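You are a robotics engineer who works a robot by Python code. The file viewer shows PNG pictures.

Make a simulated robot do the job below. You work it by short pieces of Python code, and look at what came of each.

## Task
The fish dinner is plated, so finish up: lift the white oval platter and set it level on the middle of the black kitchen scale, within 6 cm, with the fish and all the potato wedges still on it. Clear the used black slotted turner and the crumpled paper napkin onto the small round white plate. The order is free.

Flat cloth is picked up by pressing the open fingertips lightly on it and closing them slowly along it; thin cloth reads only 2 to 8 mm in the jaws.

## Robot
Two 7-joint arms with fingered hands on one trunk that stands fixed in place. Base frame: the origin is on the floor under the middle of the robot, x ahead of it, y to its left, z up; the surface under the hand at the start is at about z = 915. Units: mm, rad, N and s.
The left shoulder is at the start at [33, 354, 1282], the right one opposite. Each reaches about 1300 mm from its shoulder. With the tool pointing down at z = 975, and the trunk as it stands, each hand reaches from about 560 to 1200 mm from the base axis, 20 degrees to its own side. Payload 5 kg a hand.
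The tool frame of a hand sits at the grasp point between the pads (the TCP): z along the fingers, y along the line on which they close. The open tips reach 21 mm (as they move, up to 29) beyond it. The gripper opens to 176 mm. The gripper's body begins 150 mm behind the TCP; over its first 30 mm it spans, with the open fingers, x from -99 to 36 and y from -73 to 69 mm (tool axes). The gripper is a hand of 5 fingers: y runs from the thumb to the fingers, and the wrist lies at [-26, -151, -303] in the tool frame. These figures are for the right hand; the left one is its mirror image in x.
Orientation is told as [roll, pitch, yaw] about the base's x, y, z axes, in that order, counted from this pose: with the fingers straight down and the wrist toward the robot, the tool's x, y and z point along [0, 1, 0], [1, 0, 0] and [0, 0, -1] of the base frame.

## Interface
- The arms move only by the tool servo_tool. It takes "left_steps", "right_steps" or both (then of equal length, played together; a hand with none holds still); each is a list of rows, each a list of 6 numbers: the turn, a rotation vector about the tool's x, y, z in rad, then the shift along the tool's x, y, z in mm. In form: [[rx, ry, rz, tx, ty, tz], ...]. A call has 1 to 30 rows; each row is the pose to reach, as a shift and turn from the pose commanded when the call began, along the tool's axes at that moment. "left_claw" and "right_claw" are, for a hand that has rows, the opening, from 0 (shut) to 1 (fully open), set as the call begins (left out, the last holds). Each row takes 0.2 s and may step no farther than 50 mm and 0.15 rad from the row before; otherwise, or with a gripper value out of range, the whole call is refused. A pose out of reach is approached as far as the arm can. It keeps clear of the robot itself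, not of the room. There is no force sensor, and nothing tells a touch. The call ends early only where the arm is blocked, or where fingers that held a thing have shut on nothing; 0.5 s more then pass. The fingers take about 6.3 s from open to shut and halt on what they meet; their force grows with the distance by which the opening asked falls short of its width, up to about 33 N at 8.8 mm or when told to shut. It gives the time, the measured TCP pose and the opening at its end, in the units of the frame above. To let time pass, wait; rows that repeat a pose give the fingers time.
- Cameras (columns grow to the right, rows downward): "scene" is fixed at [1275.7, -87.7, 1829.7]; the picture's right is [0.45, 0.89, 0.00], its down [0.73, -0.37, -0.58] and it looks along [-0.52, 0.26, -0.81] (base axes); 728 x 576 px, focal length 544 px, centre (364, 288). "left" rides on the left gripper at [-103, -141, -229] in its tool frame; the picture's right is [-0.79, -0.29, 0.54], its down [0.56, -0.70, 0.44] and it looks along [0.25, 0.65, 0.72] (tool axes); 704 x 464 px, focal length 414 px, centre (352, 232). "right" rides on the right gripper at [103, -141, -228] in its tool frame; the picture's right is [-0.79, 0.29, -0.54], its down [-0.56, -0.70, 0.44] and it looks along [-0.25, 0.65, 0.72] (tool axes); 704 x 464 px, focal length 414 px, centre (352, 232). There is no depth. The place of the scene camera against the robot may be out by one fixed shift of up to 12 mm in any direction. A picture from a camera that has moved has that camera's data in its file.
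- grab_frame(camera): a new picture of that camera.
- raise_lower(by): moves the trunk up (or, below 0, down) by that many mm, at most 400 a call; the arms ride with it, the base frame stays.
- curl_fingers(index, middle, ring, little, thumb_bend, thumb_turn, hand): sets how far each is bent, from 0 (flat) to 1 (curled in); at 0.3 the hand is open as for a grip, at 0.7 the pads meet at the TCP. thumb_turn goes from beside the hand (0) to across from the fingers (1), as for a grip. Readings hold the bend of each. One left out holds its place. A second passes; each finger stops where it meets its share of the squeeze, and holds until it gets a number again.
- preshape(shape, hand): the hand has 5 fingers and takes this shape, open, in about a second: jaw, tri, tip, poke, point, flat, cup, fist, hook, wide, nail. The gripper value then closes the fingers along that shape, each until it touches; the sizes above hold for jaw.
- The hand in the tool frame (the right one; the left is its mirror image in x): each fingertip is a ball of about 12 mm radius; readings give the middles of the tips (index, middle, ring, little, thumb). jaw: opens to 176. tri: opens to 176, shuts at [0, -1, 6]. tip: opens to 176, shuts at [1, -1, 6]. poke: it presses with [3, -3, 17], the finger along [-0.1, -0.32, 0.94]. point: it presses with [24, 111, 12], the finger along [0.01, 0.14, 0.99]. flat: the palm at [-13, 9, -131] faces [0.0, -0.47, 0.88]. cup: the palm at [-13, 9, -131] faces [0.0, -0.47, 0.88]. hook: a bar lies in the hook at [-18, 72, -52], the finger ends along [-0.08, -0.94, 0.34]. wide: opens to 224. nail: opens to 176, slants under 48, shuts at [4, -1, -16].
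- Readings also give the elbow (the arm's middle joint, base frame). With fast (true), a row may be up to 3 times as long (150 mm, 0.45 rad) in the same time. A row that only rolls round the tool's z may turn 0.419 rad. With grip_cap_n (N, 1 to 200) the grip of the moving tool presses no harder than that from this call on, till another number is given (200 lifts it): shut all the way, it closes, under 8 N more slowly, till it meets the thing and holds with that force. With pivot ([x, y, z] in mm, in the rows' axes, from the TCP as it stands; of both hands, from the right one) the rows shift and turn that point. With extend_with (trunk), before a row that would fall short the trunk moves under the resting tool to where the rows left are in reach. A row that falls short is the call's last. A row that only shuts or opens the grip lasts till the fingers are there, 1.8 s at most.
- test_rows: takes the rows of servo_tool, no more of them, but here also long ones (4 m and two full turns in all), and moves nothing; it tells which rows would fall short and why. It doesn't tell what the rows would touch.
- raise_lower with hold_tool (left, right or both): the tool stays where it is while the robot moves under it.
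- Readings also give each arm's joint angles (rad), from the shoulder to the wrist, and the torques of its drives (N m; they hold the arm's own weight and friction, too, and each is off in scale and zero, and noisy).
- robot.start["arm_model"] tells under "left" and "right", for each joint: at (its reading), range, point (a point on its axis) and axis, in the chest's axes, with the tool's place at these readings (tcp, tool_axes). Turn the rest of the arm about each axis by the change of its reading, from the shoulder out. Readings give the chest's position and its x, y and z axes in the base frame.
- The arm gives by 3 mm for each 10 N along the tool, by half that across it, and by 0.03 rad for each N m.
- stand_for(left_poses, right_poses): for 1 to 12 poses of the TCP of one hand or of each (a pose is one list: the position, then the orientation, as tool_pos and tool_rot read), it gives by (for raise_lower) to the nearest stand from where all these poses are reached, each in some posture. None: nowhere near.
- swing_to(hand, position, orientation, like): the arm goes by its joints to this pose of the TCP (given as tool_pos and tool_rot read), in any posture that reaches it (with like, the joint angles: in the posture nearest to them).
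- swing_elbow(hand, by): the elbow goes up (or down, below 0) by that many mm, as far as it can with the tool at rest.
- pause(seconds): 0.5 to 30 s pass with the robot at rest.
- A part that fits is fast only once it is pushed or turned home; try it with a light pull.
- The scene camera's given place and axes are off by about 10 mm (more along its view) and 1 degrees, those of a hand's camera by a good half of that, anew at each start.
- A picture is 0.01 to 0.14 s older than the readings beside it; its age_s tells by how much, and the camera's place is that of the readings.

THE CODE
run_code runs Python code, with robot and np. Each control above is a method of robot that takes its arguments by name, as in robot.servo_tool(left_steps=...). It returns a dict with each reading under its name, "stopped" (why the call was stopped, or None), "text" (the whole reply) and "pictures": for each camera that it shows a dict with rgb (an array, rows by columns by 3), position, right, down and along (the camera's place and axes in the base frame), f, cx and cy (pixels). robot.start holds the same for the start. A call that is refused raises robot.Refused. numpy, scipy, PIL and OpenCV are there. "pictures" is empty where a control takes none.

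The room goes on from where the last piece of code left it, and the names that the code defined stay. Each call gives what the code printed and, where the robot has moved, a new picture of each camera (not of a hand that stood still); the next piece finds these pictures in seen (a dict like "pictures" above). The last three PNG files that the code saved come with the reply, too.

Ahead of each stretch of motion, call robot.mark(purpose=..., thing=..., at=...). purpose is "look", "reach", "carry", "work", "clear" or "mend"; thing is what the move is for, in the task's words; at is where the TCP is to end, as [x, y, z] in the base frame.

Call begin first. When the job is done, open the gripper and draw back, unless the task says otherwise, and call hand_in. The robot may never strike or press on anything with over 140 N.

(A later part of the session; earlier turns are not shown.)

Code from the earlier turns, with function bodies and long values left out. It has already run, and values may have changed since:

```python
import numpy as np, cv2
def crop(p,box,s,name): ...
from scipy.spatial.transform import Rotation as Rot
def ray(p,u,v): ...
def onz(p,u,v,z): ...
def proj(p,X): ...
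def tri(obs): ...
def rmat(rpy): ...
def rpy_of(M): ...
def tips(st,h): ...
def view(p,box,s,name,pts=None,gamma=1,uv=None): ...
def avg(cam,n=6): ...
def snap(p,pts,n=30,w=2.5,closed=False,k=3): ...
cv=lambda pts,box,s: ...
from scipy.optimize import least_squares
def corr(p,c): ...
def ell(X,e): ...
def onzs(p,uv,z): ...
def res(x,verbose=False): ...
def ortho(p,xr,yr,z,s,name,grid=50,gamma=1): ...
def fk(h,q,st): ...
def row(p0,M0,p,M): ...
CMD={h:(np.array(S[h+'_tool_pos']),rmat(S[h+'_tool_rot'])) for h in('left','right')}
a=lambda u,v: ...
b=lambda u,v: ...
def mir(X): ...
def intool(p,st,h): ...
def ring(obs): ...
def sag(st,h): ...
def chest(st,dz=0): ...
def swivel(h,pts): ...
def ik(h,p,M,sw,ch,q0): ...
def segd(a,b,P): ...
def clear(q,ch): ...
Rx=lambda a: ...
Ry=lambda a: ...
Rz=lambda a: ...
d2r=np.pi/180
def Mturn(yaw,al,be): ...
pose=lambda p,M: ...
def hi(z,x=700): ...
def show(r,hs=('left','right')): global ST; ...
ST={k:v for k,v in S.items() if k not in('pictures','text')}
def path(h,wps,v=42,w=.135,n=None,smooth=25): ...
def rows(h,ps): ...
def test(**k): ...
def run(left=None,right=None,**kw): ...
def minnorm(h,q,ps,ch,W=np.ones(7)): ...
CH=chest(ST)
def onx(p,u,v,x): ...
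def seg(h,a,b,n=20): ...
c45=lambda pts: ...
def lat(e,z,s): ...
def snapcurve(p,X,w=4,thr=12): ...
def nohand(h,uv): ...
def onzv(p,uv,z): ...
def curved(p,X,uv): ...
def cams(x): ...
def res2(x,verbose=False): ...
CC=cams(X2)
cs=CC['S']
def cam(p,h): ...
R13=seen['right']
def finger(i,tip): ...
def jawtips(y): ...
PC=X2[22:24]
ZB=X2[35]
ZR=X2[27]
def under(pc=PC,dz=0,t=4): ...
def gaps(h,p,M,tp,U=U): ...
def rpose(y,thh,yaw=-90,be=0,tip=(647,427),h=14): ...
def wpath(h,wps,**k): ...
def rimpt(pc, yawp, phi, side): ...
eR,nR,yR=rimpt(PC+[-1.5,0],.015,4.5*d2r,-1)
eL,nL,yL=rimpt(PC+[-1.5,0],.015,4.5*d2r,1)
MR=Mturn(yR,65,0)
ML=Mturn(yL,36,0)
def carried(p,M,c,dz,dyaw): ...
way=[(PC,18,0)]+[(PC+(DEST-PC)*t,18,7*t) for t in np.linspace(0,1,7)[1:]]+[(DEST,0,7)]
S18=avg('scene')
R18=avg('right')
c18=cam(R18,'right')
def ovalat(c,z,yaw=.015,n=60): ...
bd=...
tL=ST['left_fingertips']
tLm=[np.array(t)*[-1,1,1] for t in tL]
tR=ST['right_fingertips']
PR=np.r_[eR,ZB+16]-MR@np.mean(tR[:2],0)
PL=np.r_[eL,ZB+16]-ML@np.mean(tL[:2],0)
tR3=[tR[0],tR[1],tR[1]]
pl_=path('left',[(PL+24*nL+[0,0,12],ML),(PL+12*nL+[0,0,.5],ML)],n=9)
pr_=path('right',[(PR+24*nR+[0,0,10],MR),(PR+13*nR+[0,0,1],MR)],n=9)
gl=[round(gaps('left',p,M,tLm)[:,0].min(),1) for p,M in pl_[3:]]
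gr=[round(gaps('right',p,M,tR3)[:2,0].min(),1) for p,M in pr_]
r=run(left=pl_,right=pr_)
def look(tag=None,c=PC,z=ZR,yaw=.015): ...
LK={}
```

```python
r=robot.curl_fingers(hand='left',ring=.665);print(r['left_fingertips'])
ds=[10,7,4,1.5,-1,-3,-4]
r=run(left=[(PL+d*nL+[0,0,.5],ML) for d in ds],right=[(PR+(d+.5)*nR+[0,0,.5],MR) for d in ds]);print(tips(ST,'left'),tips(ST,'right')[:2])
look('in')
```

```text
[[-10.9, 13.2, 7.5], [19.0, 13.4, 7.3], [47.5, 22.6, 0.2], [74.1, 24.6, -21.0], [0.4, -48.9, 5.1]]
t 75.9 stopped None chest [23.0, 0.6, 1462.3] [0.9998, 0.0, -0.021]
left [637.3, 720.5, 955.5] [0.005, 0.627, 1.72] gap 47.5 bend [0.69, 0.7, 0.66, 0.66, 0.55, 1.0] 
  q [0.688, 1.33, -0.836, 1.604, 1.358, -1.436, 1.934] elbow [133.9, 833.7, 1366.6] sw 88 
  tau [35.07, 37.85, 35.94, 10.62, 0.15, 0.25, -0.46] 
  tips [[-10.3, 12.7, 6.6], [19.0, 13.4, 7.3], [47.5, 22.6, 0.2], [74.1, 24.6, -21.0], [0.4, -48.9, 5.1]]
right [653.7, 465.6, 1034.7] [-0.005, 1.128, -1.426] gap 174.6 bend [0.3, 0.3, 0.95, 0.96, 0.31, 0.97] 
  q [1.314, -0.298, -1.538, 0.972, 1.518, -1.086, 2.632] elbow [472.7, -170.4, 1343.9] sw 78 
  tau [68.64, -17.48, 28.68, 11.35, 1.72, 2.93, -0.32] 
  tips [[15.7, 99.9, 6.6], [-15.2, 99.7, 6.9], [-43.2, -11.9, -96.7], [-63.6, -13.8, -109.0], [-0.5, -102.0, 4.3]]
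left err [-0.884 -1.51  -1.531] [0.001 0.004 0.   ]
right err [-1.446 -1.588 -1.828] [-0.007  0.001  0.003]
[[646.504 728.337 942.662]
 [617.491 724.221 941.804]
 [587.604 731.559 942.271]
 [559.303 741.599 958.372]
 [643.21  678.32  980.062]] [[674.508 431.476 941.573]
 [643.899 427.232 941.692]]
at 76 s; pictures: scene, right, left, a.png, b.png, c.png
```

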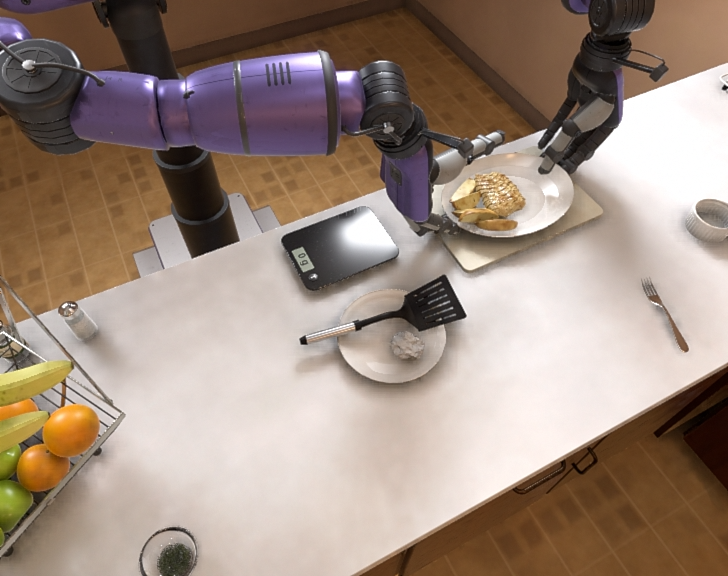

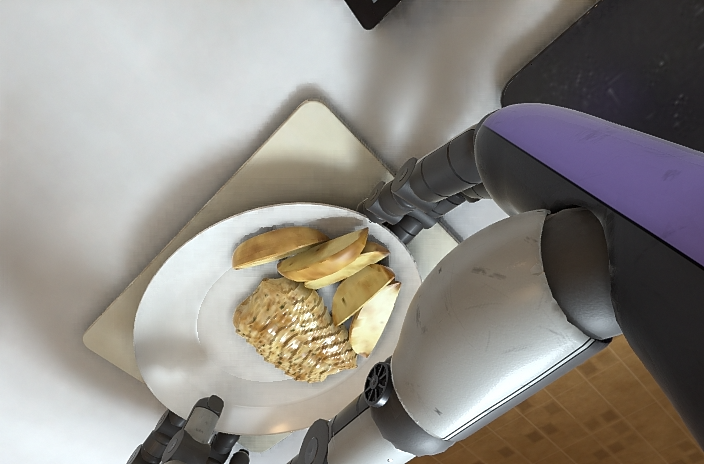

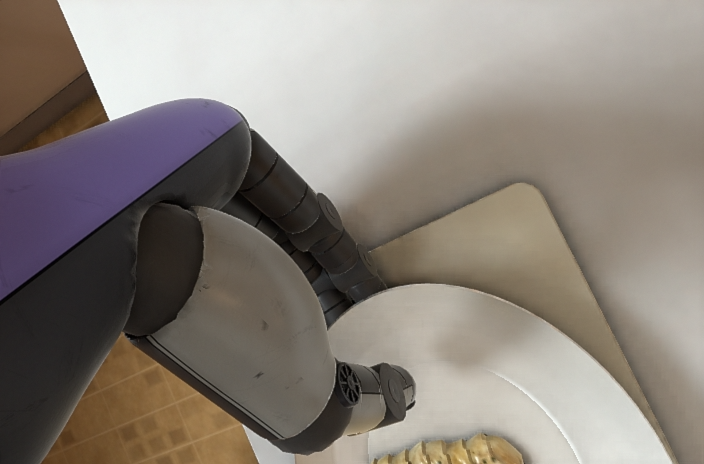

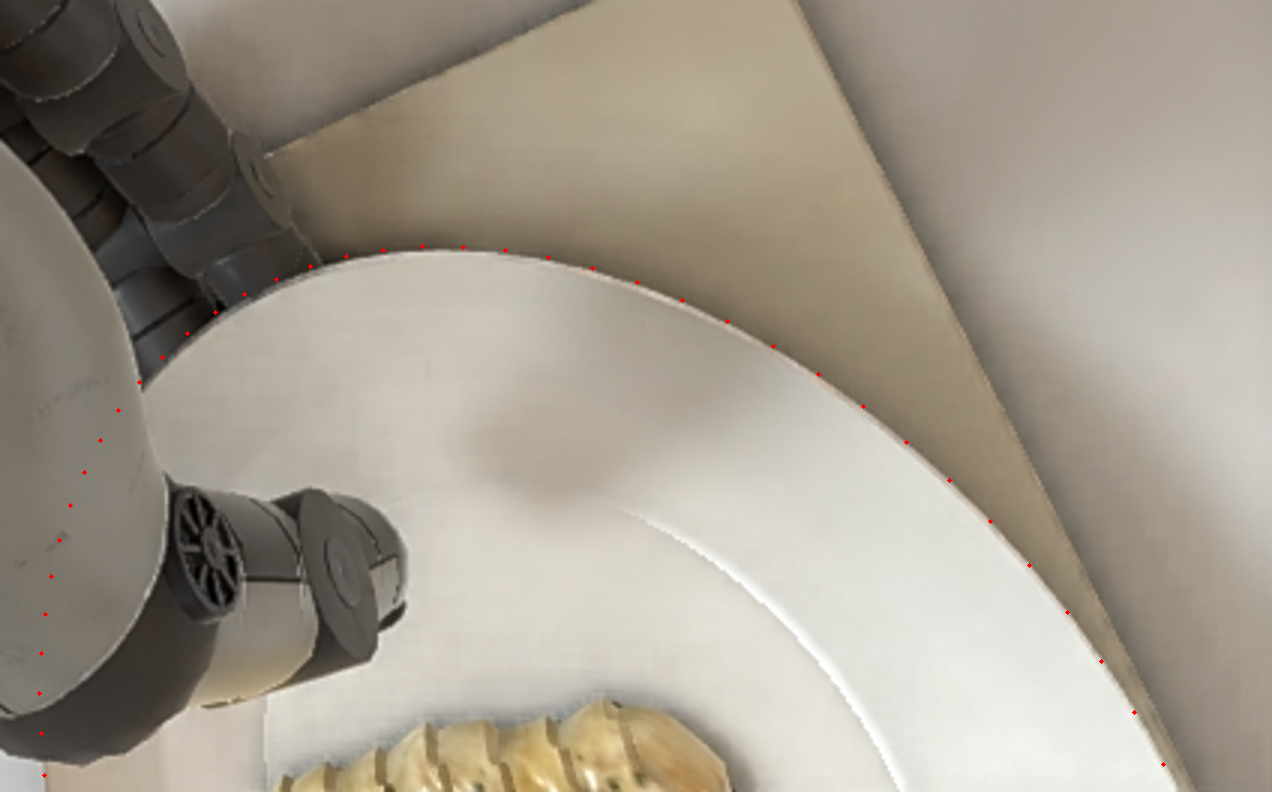

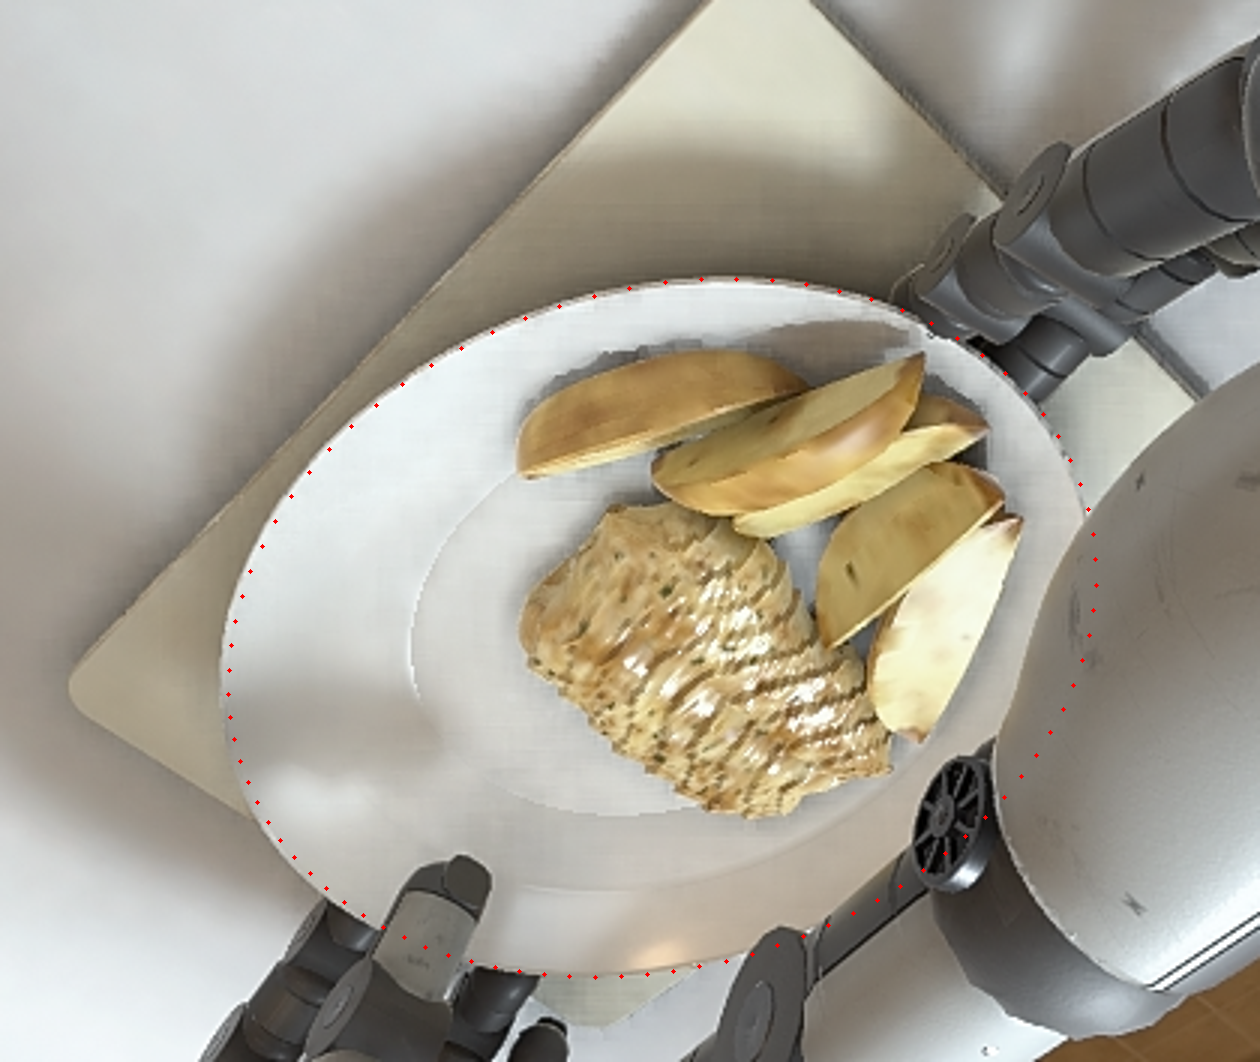

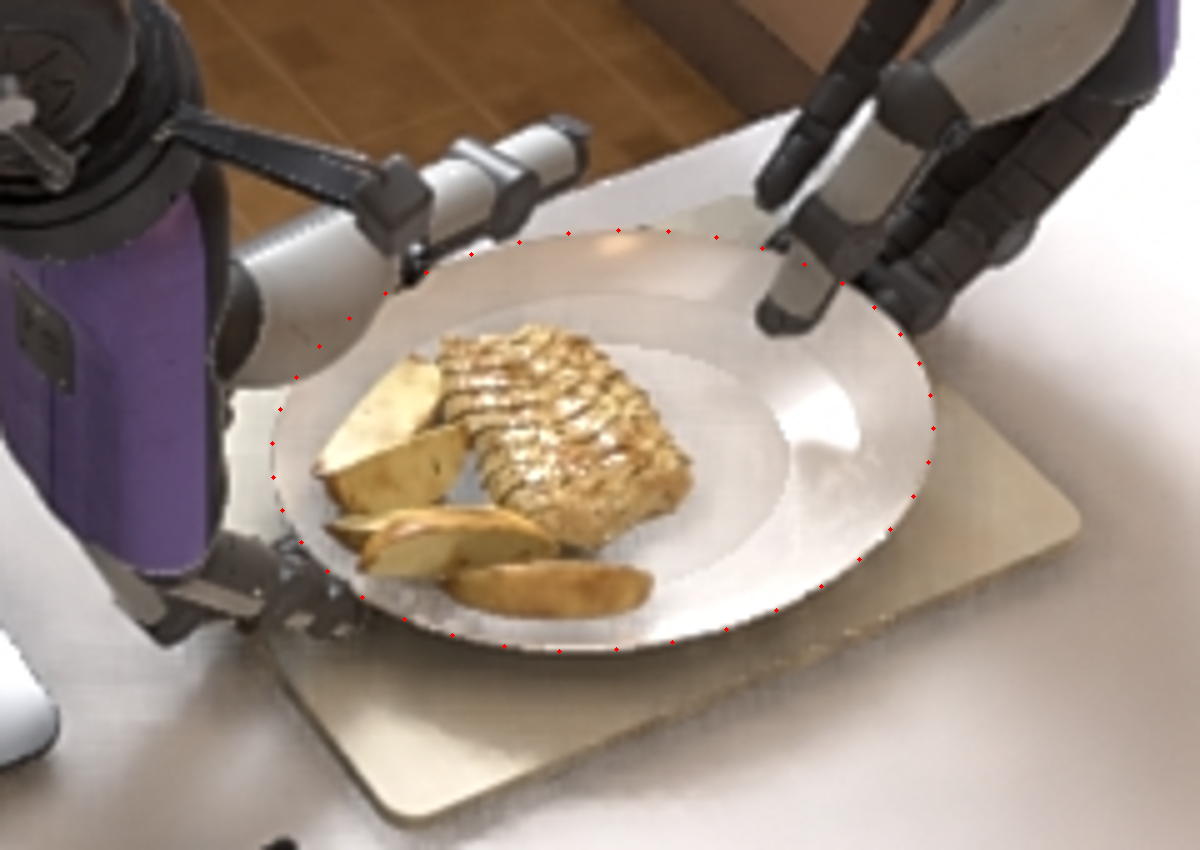

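```python
ts=[.25,.55,.85,1]
r=run(left=[(PL+(-4-5*t)*nL+[0,0,.5+t],ML) for t in ts],right=[(PR+(-3.5-7.5*t)*nR+[0,0,.5+1.5*t],MR) for t in ts]);print(tips(ST,'left'),tips(ST,'right')[:2])
look('in2')
a_,b_=LK['in'][0]['rgb'],LK['in2'][0]['rgb']
def shift(a,b,box):
    f=lambda im:cv2.cvtColor(im,cv2.COLOR_RGB2GRAY)[box[1]:box[3],box[0]:box[2]].astype(np.float32)
    w=np.eye(2,3,dtype=np.float32);cv2.findTransformECC(f(a),f(b),w,cv2.MOTION_TRANSLATION);return w[:,2]
print(shift(a_,b_,(450,175,530,233)),shift(a_,b_,(455,250,490,280)))
```

```text
t 77.2 stopped None chest [23.3, 0.7, 1462.2] [0.9998, 0.0, -0.0213]
left [637.1, 718.0, 955.7] [0.007, 0.622, 1.723] gap 46.7 bend [0.7, 0.7, 0.66, 0.66, 0.55, 1.0] 
  q [0.688, 1.328, -0.836, 1.609, 1.354, -1.44, 1.941] elbow [132.2, 831.4, 1364.2] sw 88 
  tau [37.08, 33.06, 37.78, 12.2, 1.41, 0.93, -0.5] 
  tips [[-12.0, 11.1, 7.1], [17.9, 11.3, 7.0], [47.5, 22.6, 0.2], [74.1, 24.6, -21.0], [0.4, -48.9, 5.1]]
right [655.8, 470.8, 1034.5] [-0.012, 1.114, -1.444] gap 174.9 bend [0.3, 0.3, 0.95, 0.96, 0.3, 0.97] 
  q [1.319, -0.314, -1.538, 0.951, 1.515, -1.098, 2.642] elbow [472.4, -165.0, 1347.0] sw 78 
  tau [69.86, -22.03, 32.63, 15.27, 2.67, 5.19, -0.63] 
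  tips [[15.7, 99.9, 6.6], [-14.8, 100.9, 6.3], [-43.2, -11.9, -96.7], [-63.6, -13.8, -109.0], [-0.5, -102.0, 4.3]]
left err [-1.811  0.937 -2.331] [0.005 0.007 0.002]
right err [ 1.745 -3.808 -3.528] [-0.021  0.002 -0.008]
[[648.179 724.591 943.394]
 [618.574 720.397 943.529]
 [587.352 729.029 942.64 ]
 [559.072 738.942 958.855]
 [643.145 675.716 980.05 ]] [[676.096 435.109 941.849]
 [645.978 430.222 941.245]]
[ 1.808 -1.063] [0.064 0.   ]
at 78 s; pictures: scene, right, left, a.png, b.png, c.png
```

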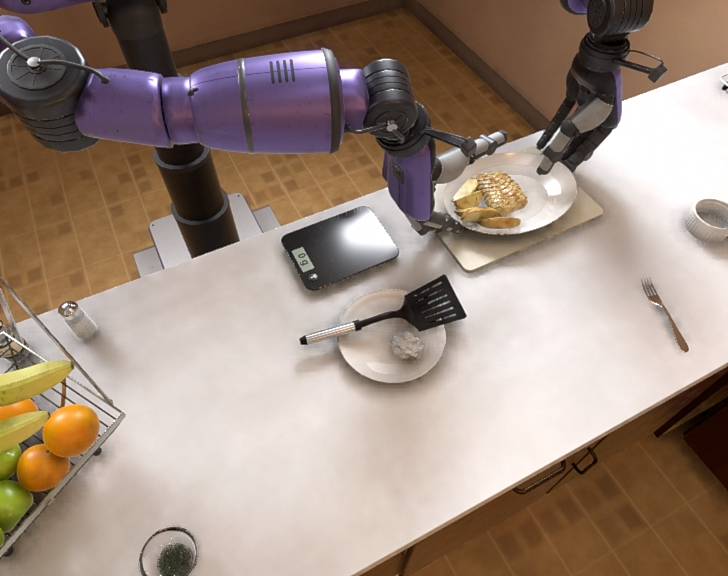

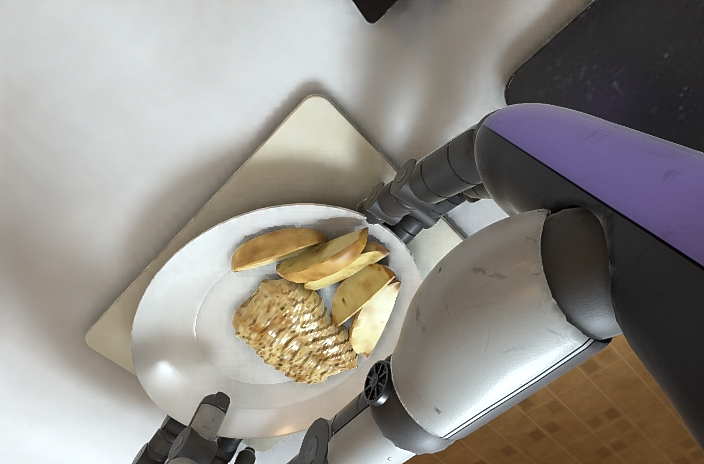

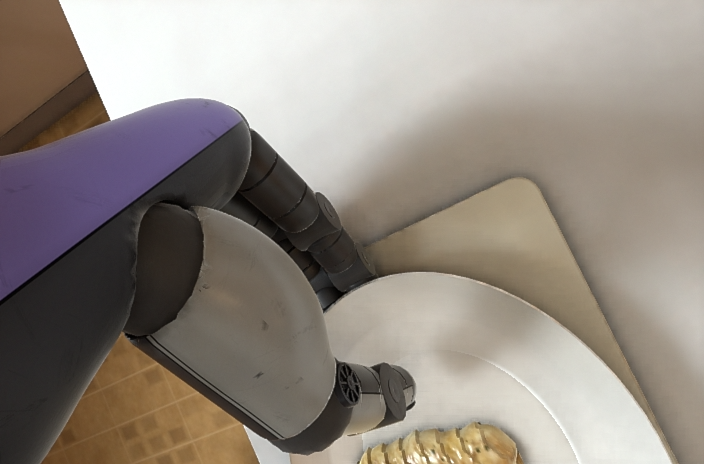

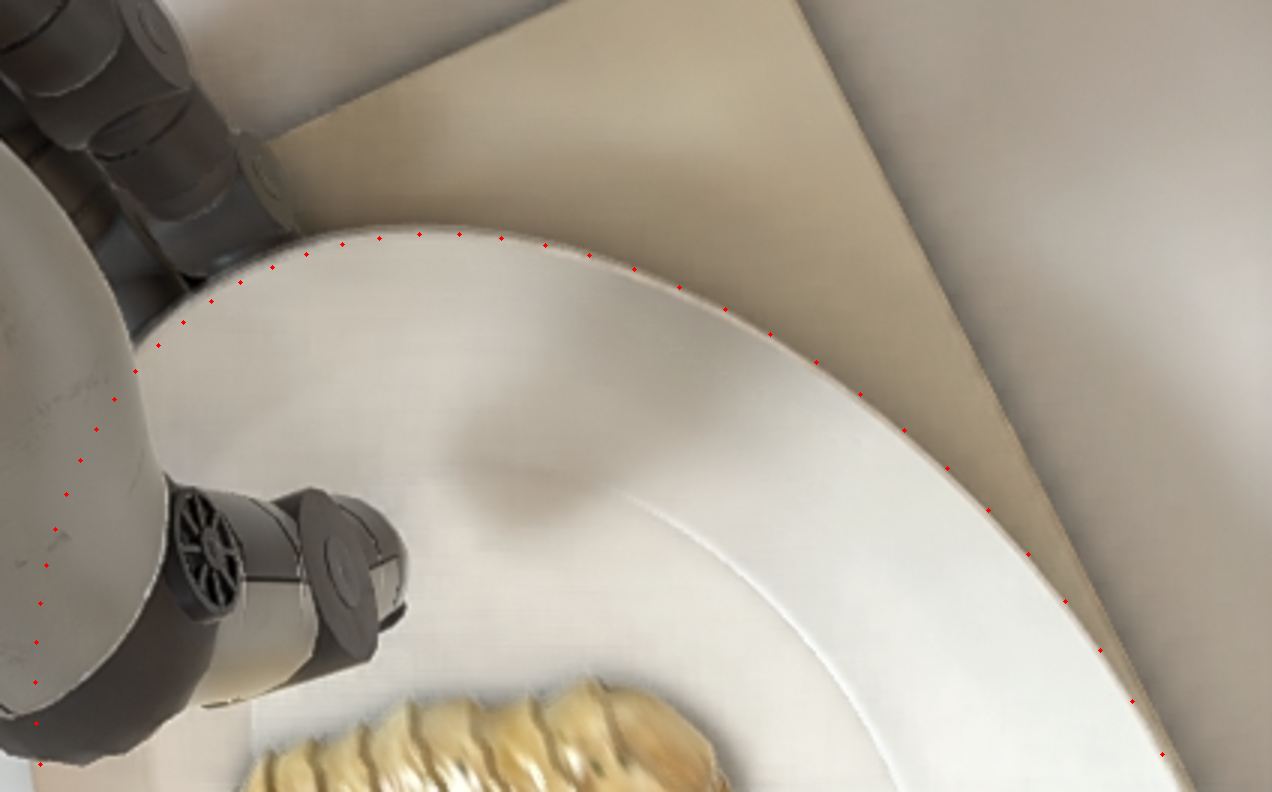

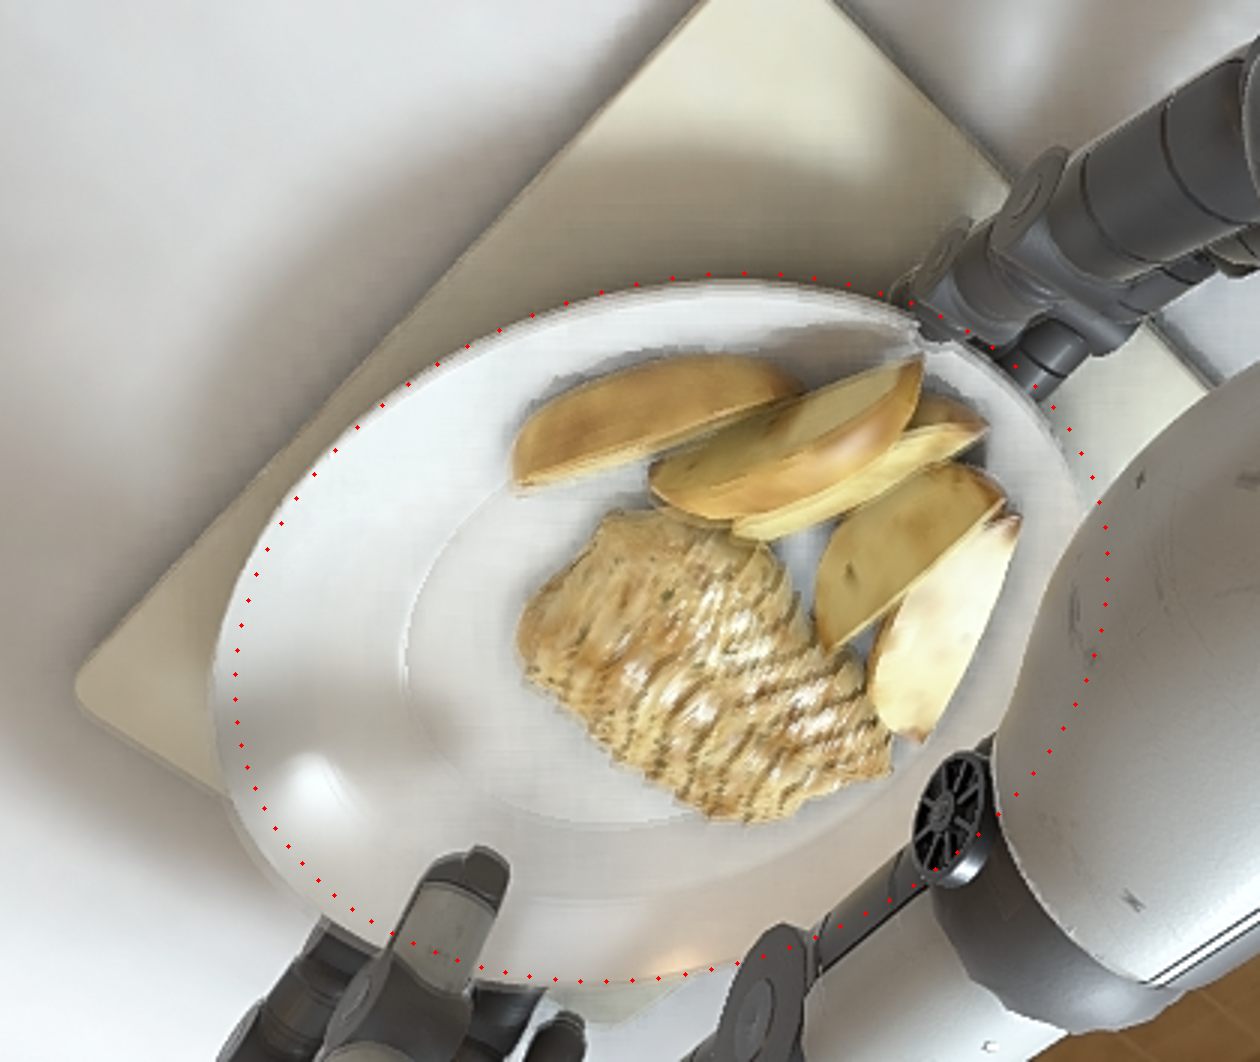

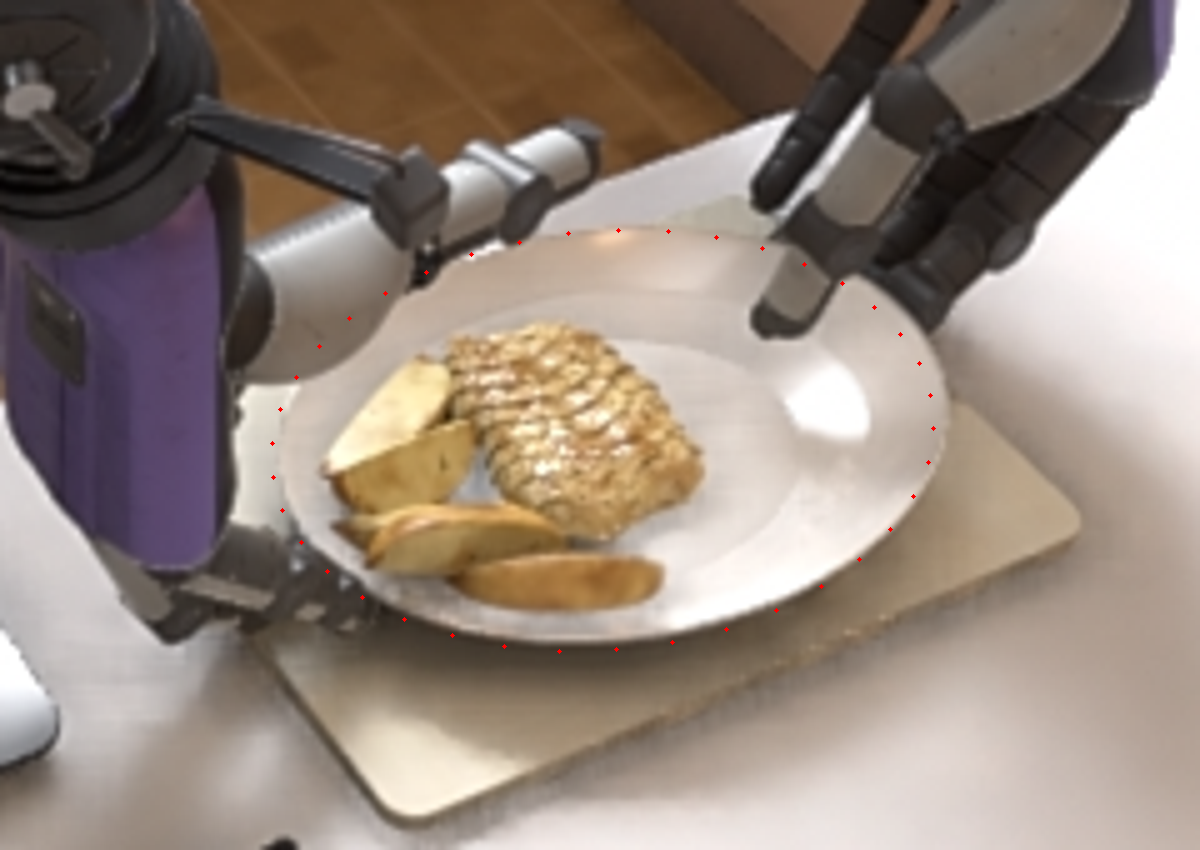

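```python
def ovalp(x,n=720):
    t=np.linspace(0,2*np.pi,n);return np.c_[118.1*np.cos(t),152.8*np.sin(t),0*t]@Rot.from_euler('xyz',x[3:6]).as_matrix().T+x[:3]
def fitplat(x0,tag,draw=True):
    cs_=[cam(avg(k,2),k) for k in('scene','left','right')];x=np.array(x0,float)
    for w in(5,3,2):
        es=[snapcurve(c,ovalp(x,120),w*(.6 if i==0 else 1),8) for i,c in enumerate(cs_)]
        es[1]=es[1][es[1][:,0]>345];es[2]=es[2][(es[2][:,0]<395)&(es[2][:,1]<400)]
        s=least_squares(lambda x:np.concatenate([curved(c,ovalp(x),e) for c,e in zip(cs_,es)]),x,loss='cauchy',f_scale=.7,x_scale=[1,1,1,.01,.01,.01]);x=s.x
    print('platter',x[:3],'deg',np.degrees(x[3:]),'res',np.median(np.abs(s.fun)).round(2),[len(e) for e in es])
    Rp=Rot.from_euler('xyz',x[3:6]).as_matrix()
    for h,ids in(('left',[0,1,2,4]),('right',[0,1])):
        T_=(tips(ST,h)[ids]-x[:3])@Rp;print(h,'inside rim',-ell(T_,[0,0,118.1,152.8,0]).round(1),'z',T_[:,2].round(1),'x',T_[:,0].round())
    LK[tag]=(*cs_,dict(ST))
    if draw:
        view(cs_[1],(280,200,704,464),2.6,'a.png',ovalp(x,70),gamma=.8);view(cs_[2],(100,140,480,464),3,'b.png',ovalp(x,70),gamma=.8)
        u,v=proj(cs_[0],x[:3]).astype(int);view(cs_[0],(u-120,v-85,u+120,v+85),4.5,'c.png',ovalp(x,40))
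    return x
xp=fitplat([648,584,960,0,0,.015],'in3')
```

```text
platter [647.669 584.993 961.86 ] deg [ 0.942 -1.105  0.372] res 0.28 [79, 29, 46]
left inside rim [ 13.5  12.4 -10.2  61.6] z [-20.8 -20.  -20.4  16.8] x [  1. -29. -60.  -4.]
right inside rim [-1.6 -2.3] z [-18.1 -18. ] x [27. -3.]
at 78 s; pictures: a.png, b.png, c.png
```

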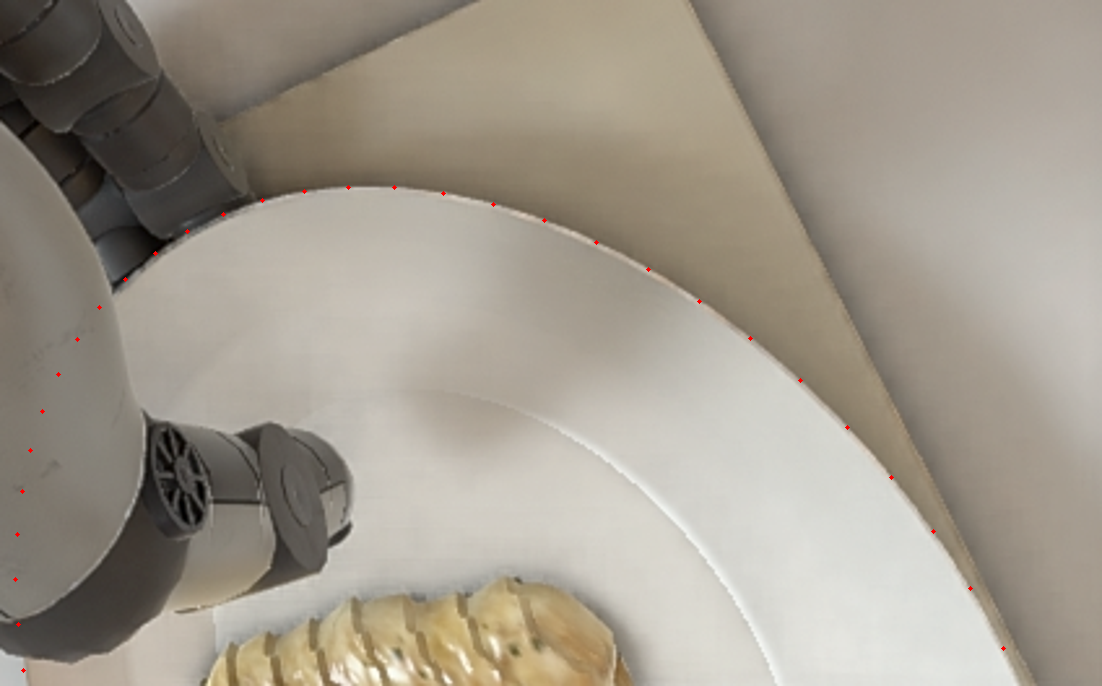

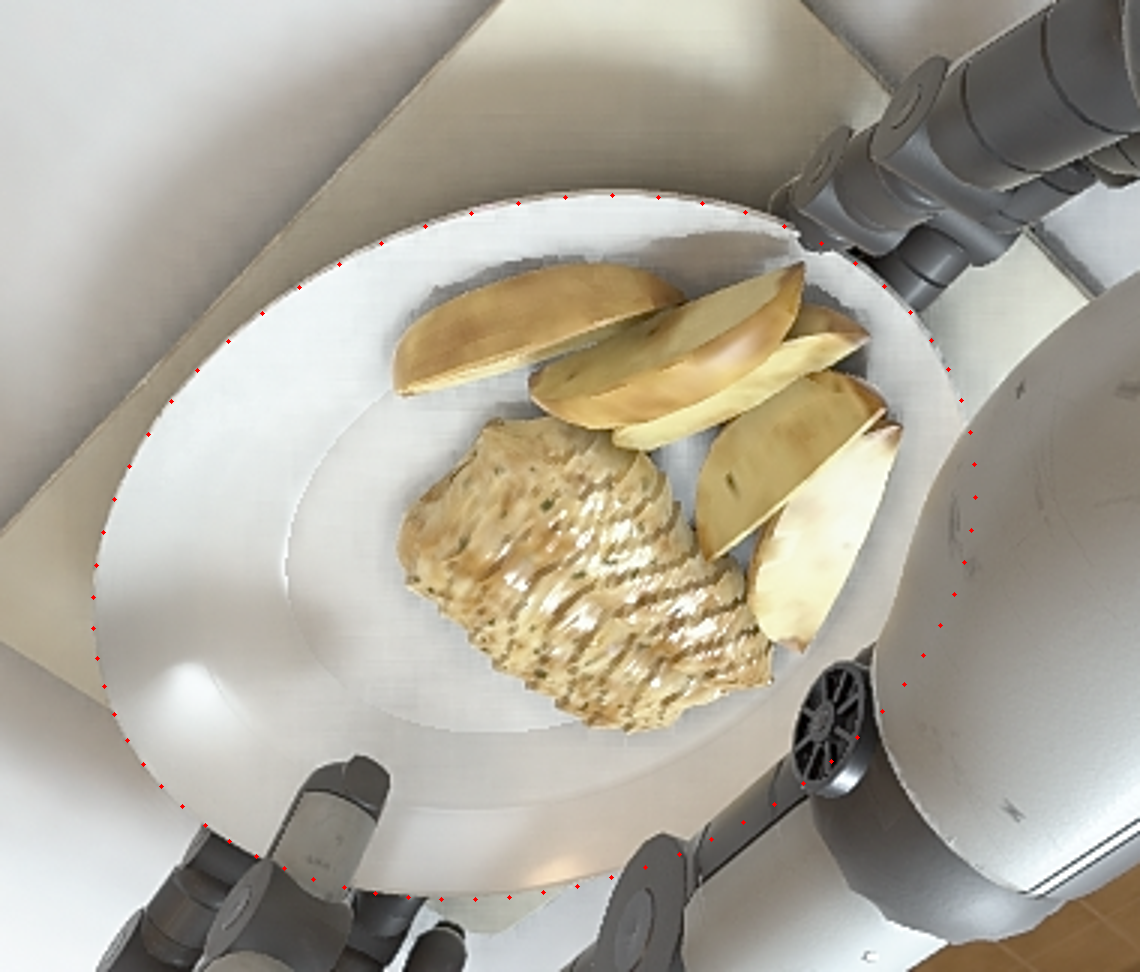

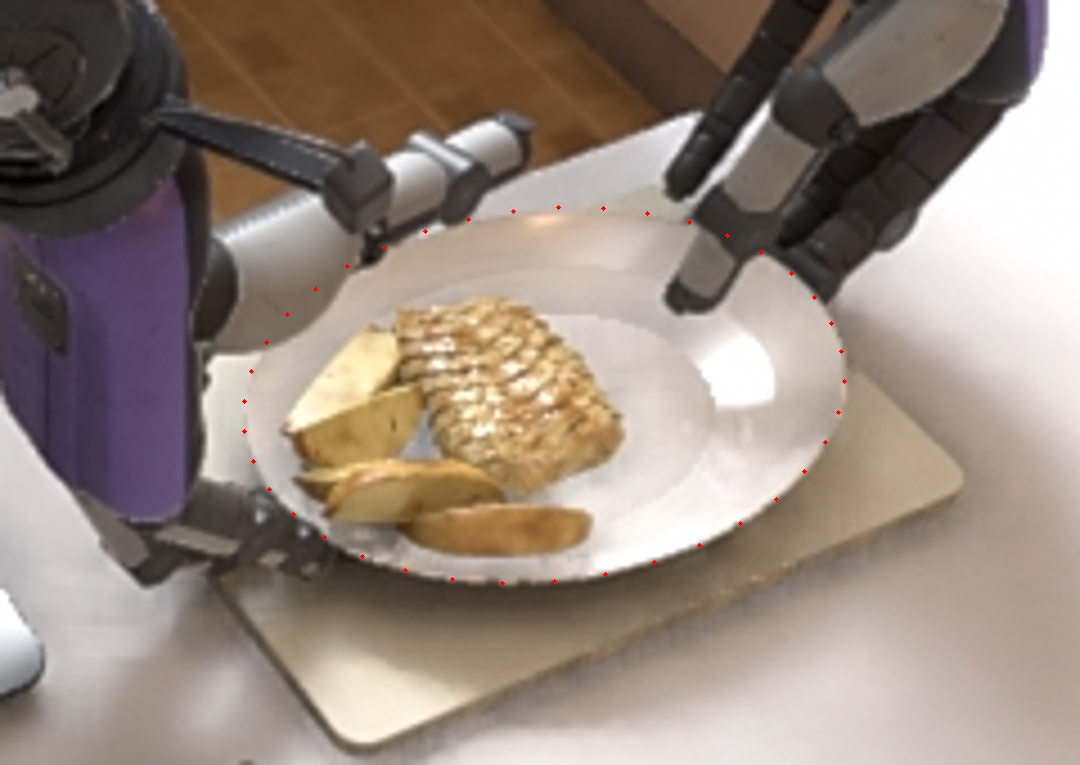

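```python
r=robot.curl_fingers(hand='left',thumb_bend=.695);show(r)
xp=fitplat(xp,'thumb')
```

```text
t 79.2 stopped None chest [23.1, 0.4, 1462.3] [0.9998, 0.0, -0.0211]
left [637.8, 716.5, 955.6] [0.004, 0.627, 1.72] gap 14.1 bend [0.68, 0.69, 0.66, 0.66, 0.69, 1.0] 
  q [0.688, 1.328, -0.834, 1.613, 1.354, -1.44, 1.941] elbow [132.2, 831.4, 1364.2] sw 88 
  tau [35.91, 33.72, 35.89, 9.11, 0.1, 0.6, -0.39] 
  tips [[-8.7, 15.1, 7.2], [18.3, 15.2, 6.9], [47.5, 22.6, 0.2], [74.1, 24.6, -21.0], [-2.4, -13.1, 4.5]]
right [654.4, 471.4, 1035.2] [-0.009, 1.125, -1.435] gap 174.9 bend [0.3, 0.3, 0.95, 0.96, 0.3, 0.97] 
  q [1.316, -0.311, -1.536, 0.956, 1.515, -1.091, 2.637] elbow [468.4, -162.8, 1345.7] sw 78 
  tau [71.38, -19.67, 33.45, 15.42, 2.73, 4.52, -0.52] 
  tips [[14.9, 97.0, 7.9], [-14.8, 100.9, 6.3], [-43.2, -11.9, -96.7], [-63.6, -13.8, -109.0], [-0.5, -102.0, 4.3]]
platter [648.779 585.943 961.335] deg [ 1.251 -3.081  1.252] res 0.21 [74, 25, 47]
left inside rim [13.5 11.5 -8.2 34.8] z [-23.4 -21.7 -19.   -4.1] x [ -2. -28. -59.  -4.]
right inside rim [ 2.7 -2. ] z [-15. -16.] x [21. -8.]
at 79 s; pictures: scene, left, a.png, b.png, c.png
```

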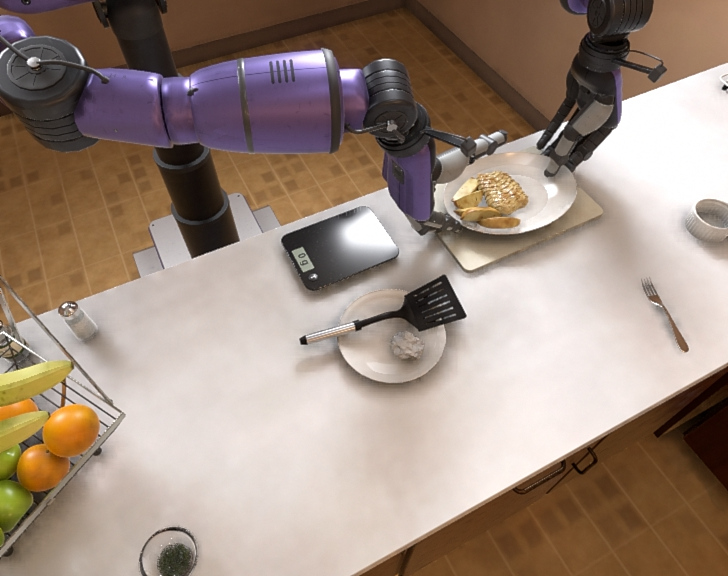

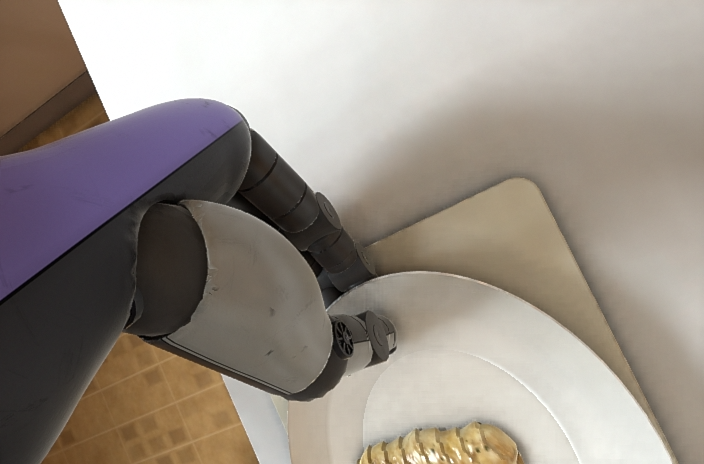

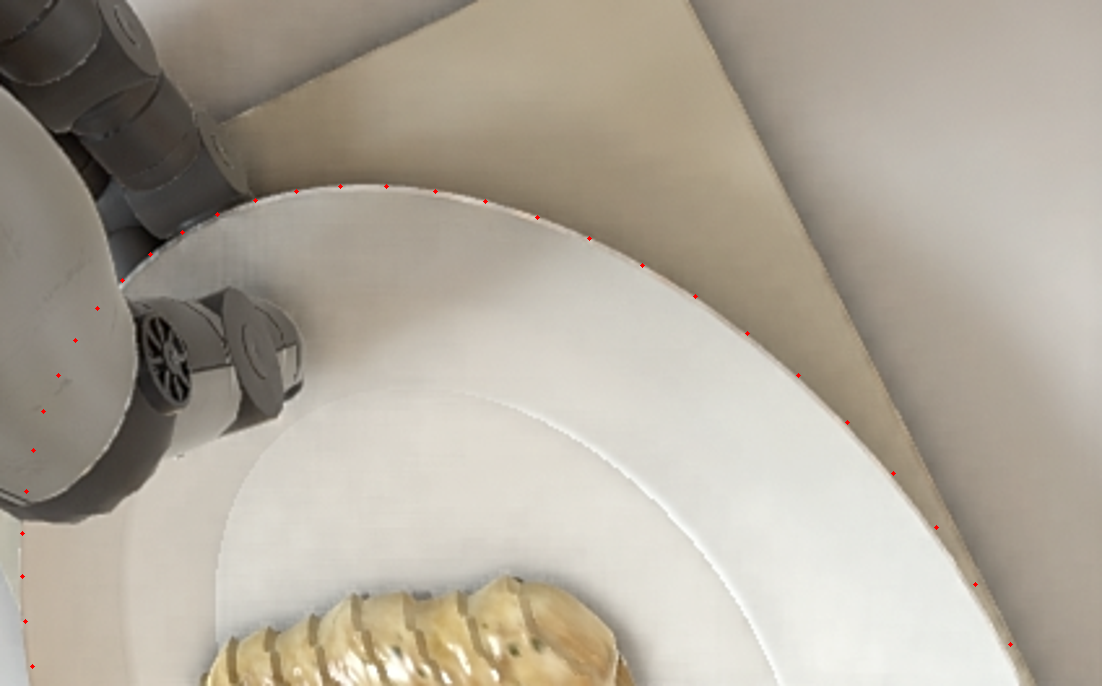

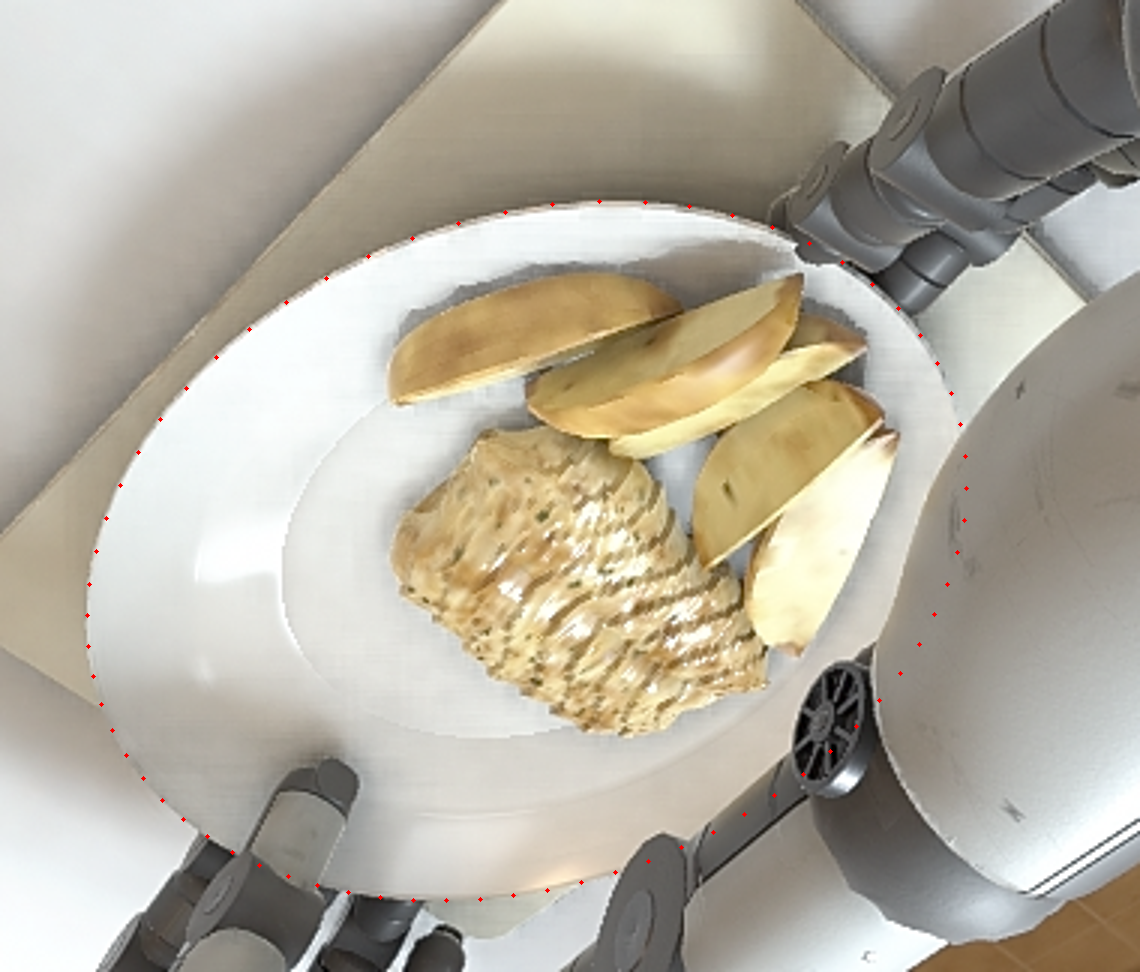

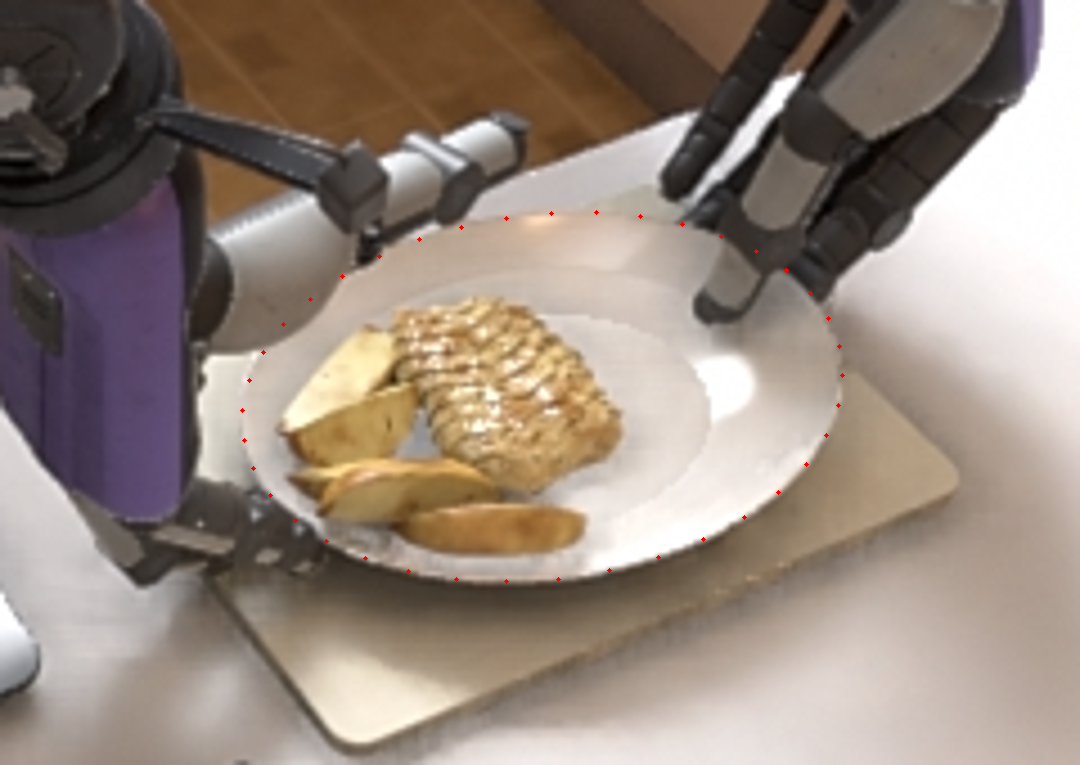

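```python
robot.mark(purpose='carry',thing='white oval platter',at=[586,350,962])
L0_,R0_=CMD['left'],CMD['right']
zs=[1.5,4,8,12,16,19.5,22,23]
r=run(left=[(L0_[0]+[0,0,z*20/23],ML) for z in zs],right=[(R0_[0]+[0,0,z]-nR*min(z/12,1)*2,MR) for z in zs])
xp=fitplat(xp+[0,1,20,0,0.02,0],'up')
```

```text
t 81.1 stopped None chest [23.2, 1.0, 1462.2] [0.9998, 0.0, -0.0213]
left [638.7, 715.3, 976.6] [0.002, 0.627, 1.715] gap 14.7 bend [0.68, 0.68, 0.66, 0.66, 0.68, 1.0] 
  q [0.705, 1.339, -0.82, 1.627, 1.367, -1.468, 1.941] elbow [131.1, 835.1, 1368.8] sw 87 
  tau [38.2, 34.54, 36.11, 10.68, 0.55, 0.78, -0.26] 
  tips [[-9.7, 16.0, 8.3], [19.3, 15.3, 8.2], [47.5, 22.6, 0.2], [74.1, 24.6, -21.0], [-0.5, -11.9, 2.8]]
right [654.5, 474.9, 1057.4] [-0.011, 1.125, -1.435] gap 176.0 bend [0.28, 0.29, 0.95, 0.96, 0.3, 0.97] 
  q [1.337, -0.312, -1.515, 0.967, 1.517, -1.114, 2.651] elbow [472.0, -165.0, 1356.3] sw 77 
  tau [71.53, -19.81, 32.72, 14.2, 2.55, 4.53, -0.47] 
  tips [[15.6, 104.1, 5.2], [-15.3, 103.0, 5.4], [-43.2, -11.9, -96.7], [-63.6, -13.8, -109.0], [-0.5, -102.0, 4.3]]
left err [-0.211 -1.763 -1.431] [ 0.001  0.002 -0.003]
right err [ 0.736 -1.687 -3.628] [-0.01   0.003 -0.   ]
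platter [648.551 584.694 981.417] deg [ 1.066 -2.457  0.049] res 0.31 [83, 29, 49]
left inside rim [13.2 11.8 -8.3 32.8] z [-23.5 -21.6 -18.2  -2. ] x [ -2. -31. -60.  -8.]
right inside rim [1.3 1.1] z [-18.6 -16.2] x [26. -5.]
at 81 s; pictures: scene, right, left, a.png, b.png, c.png
```

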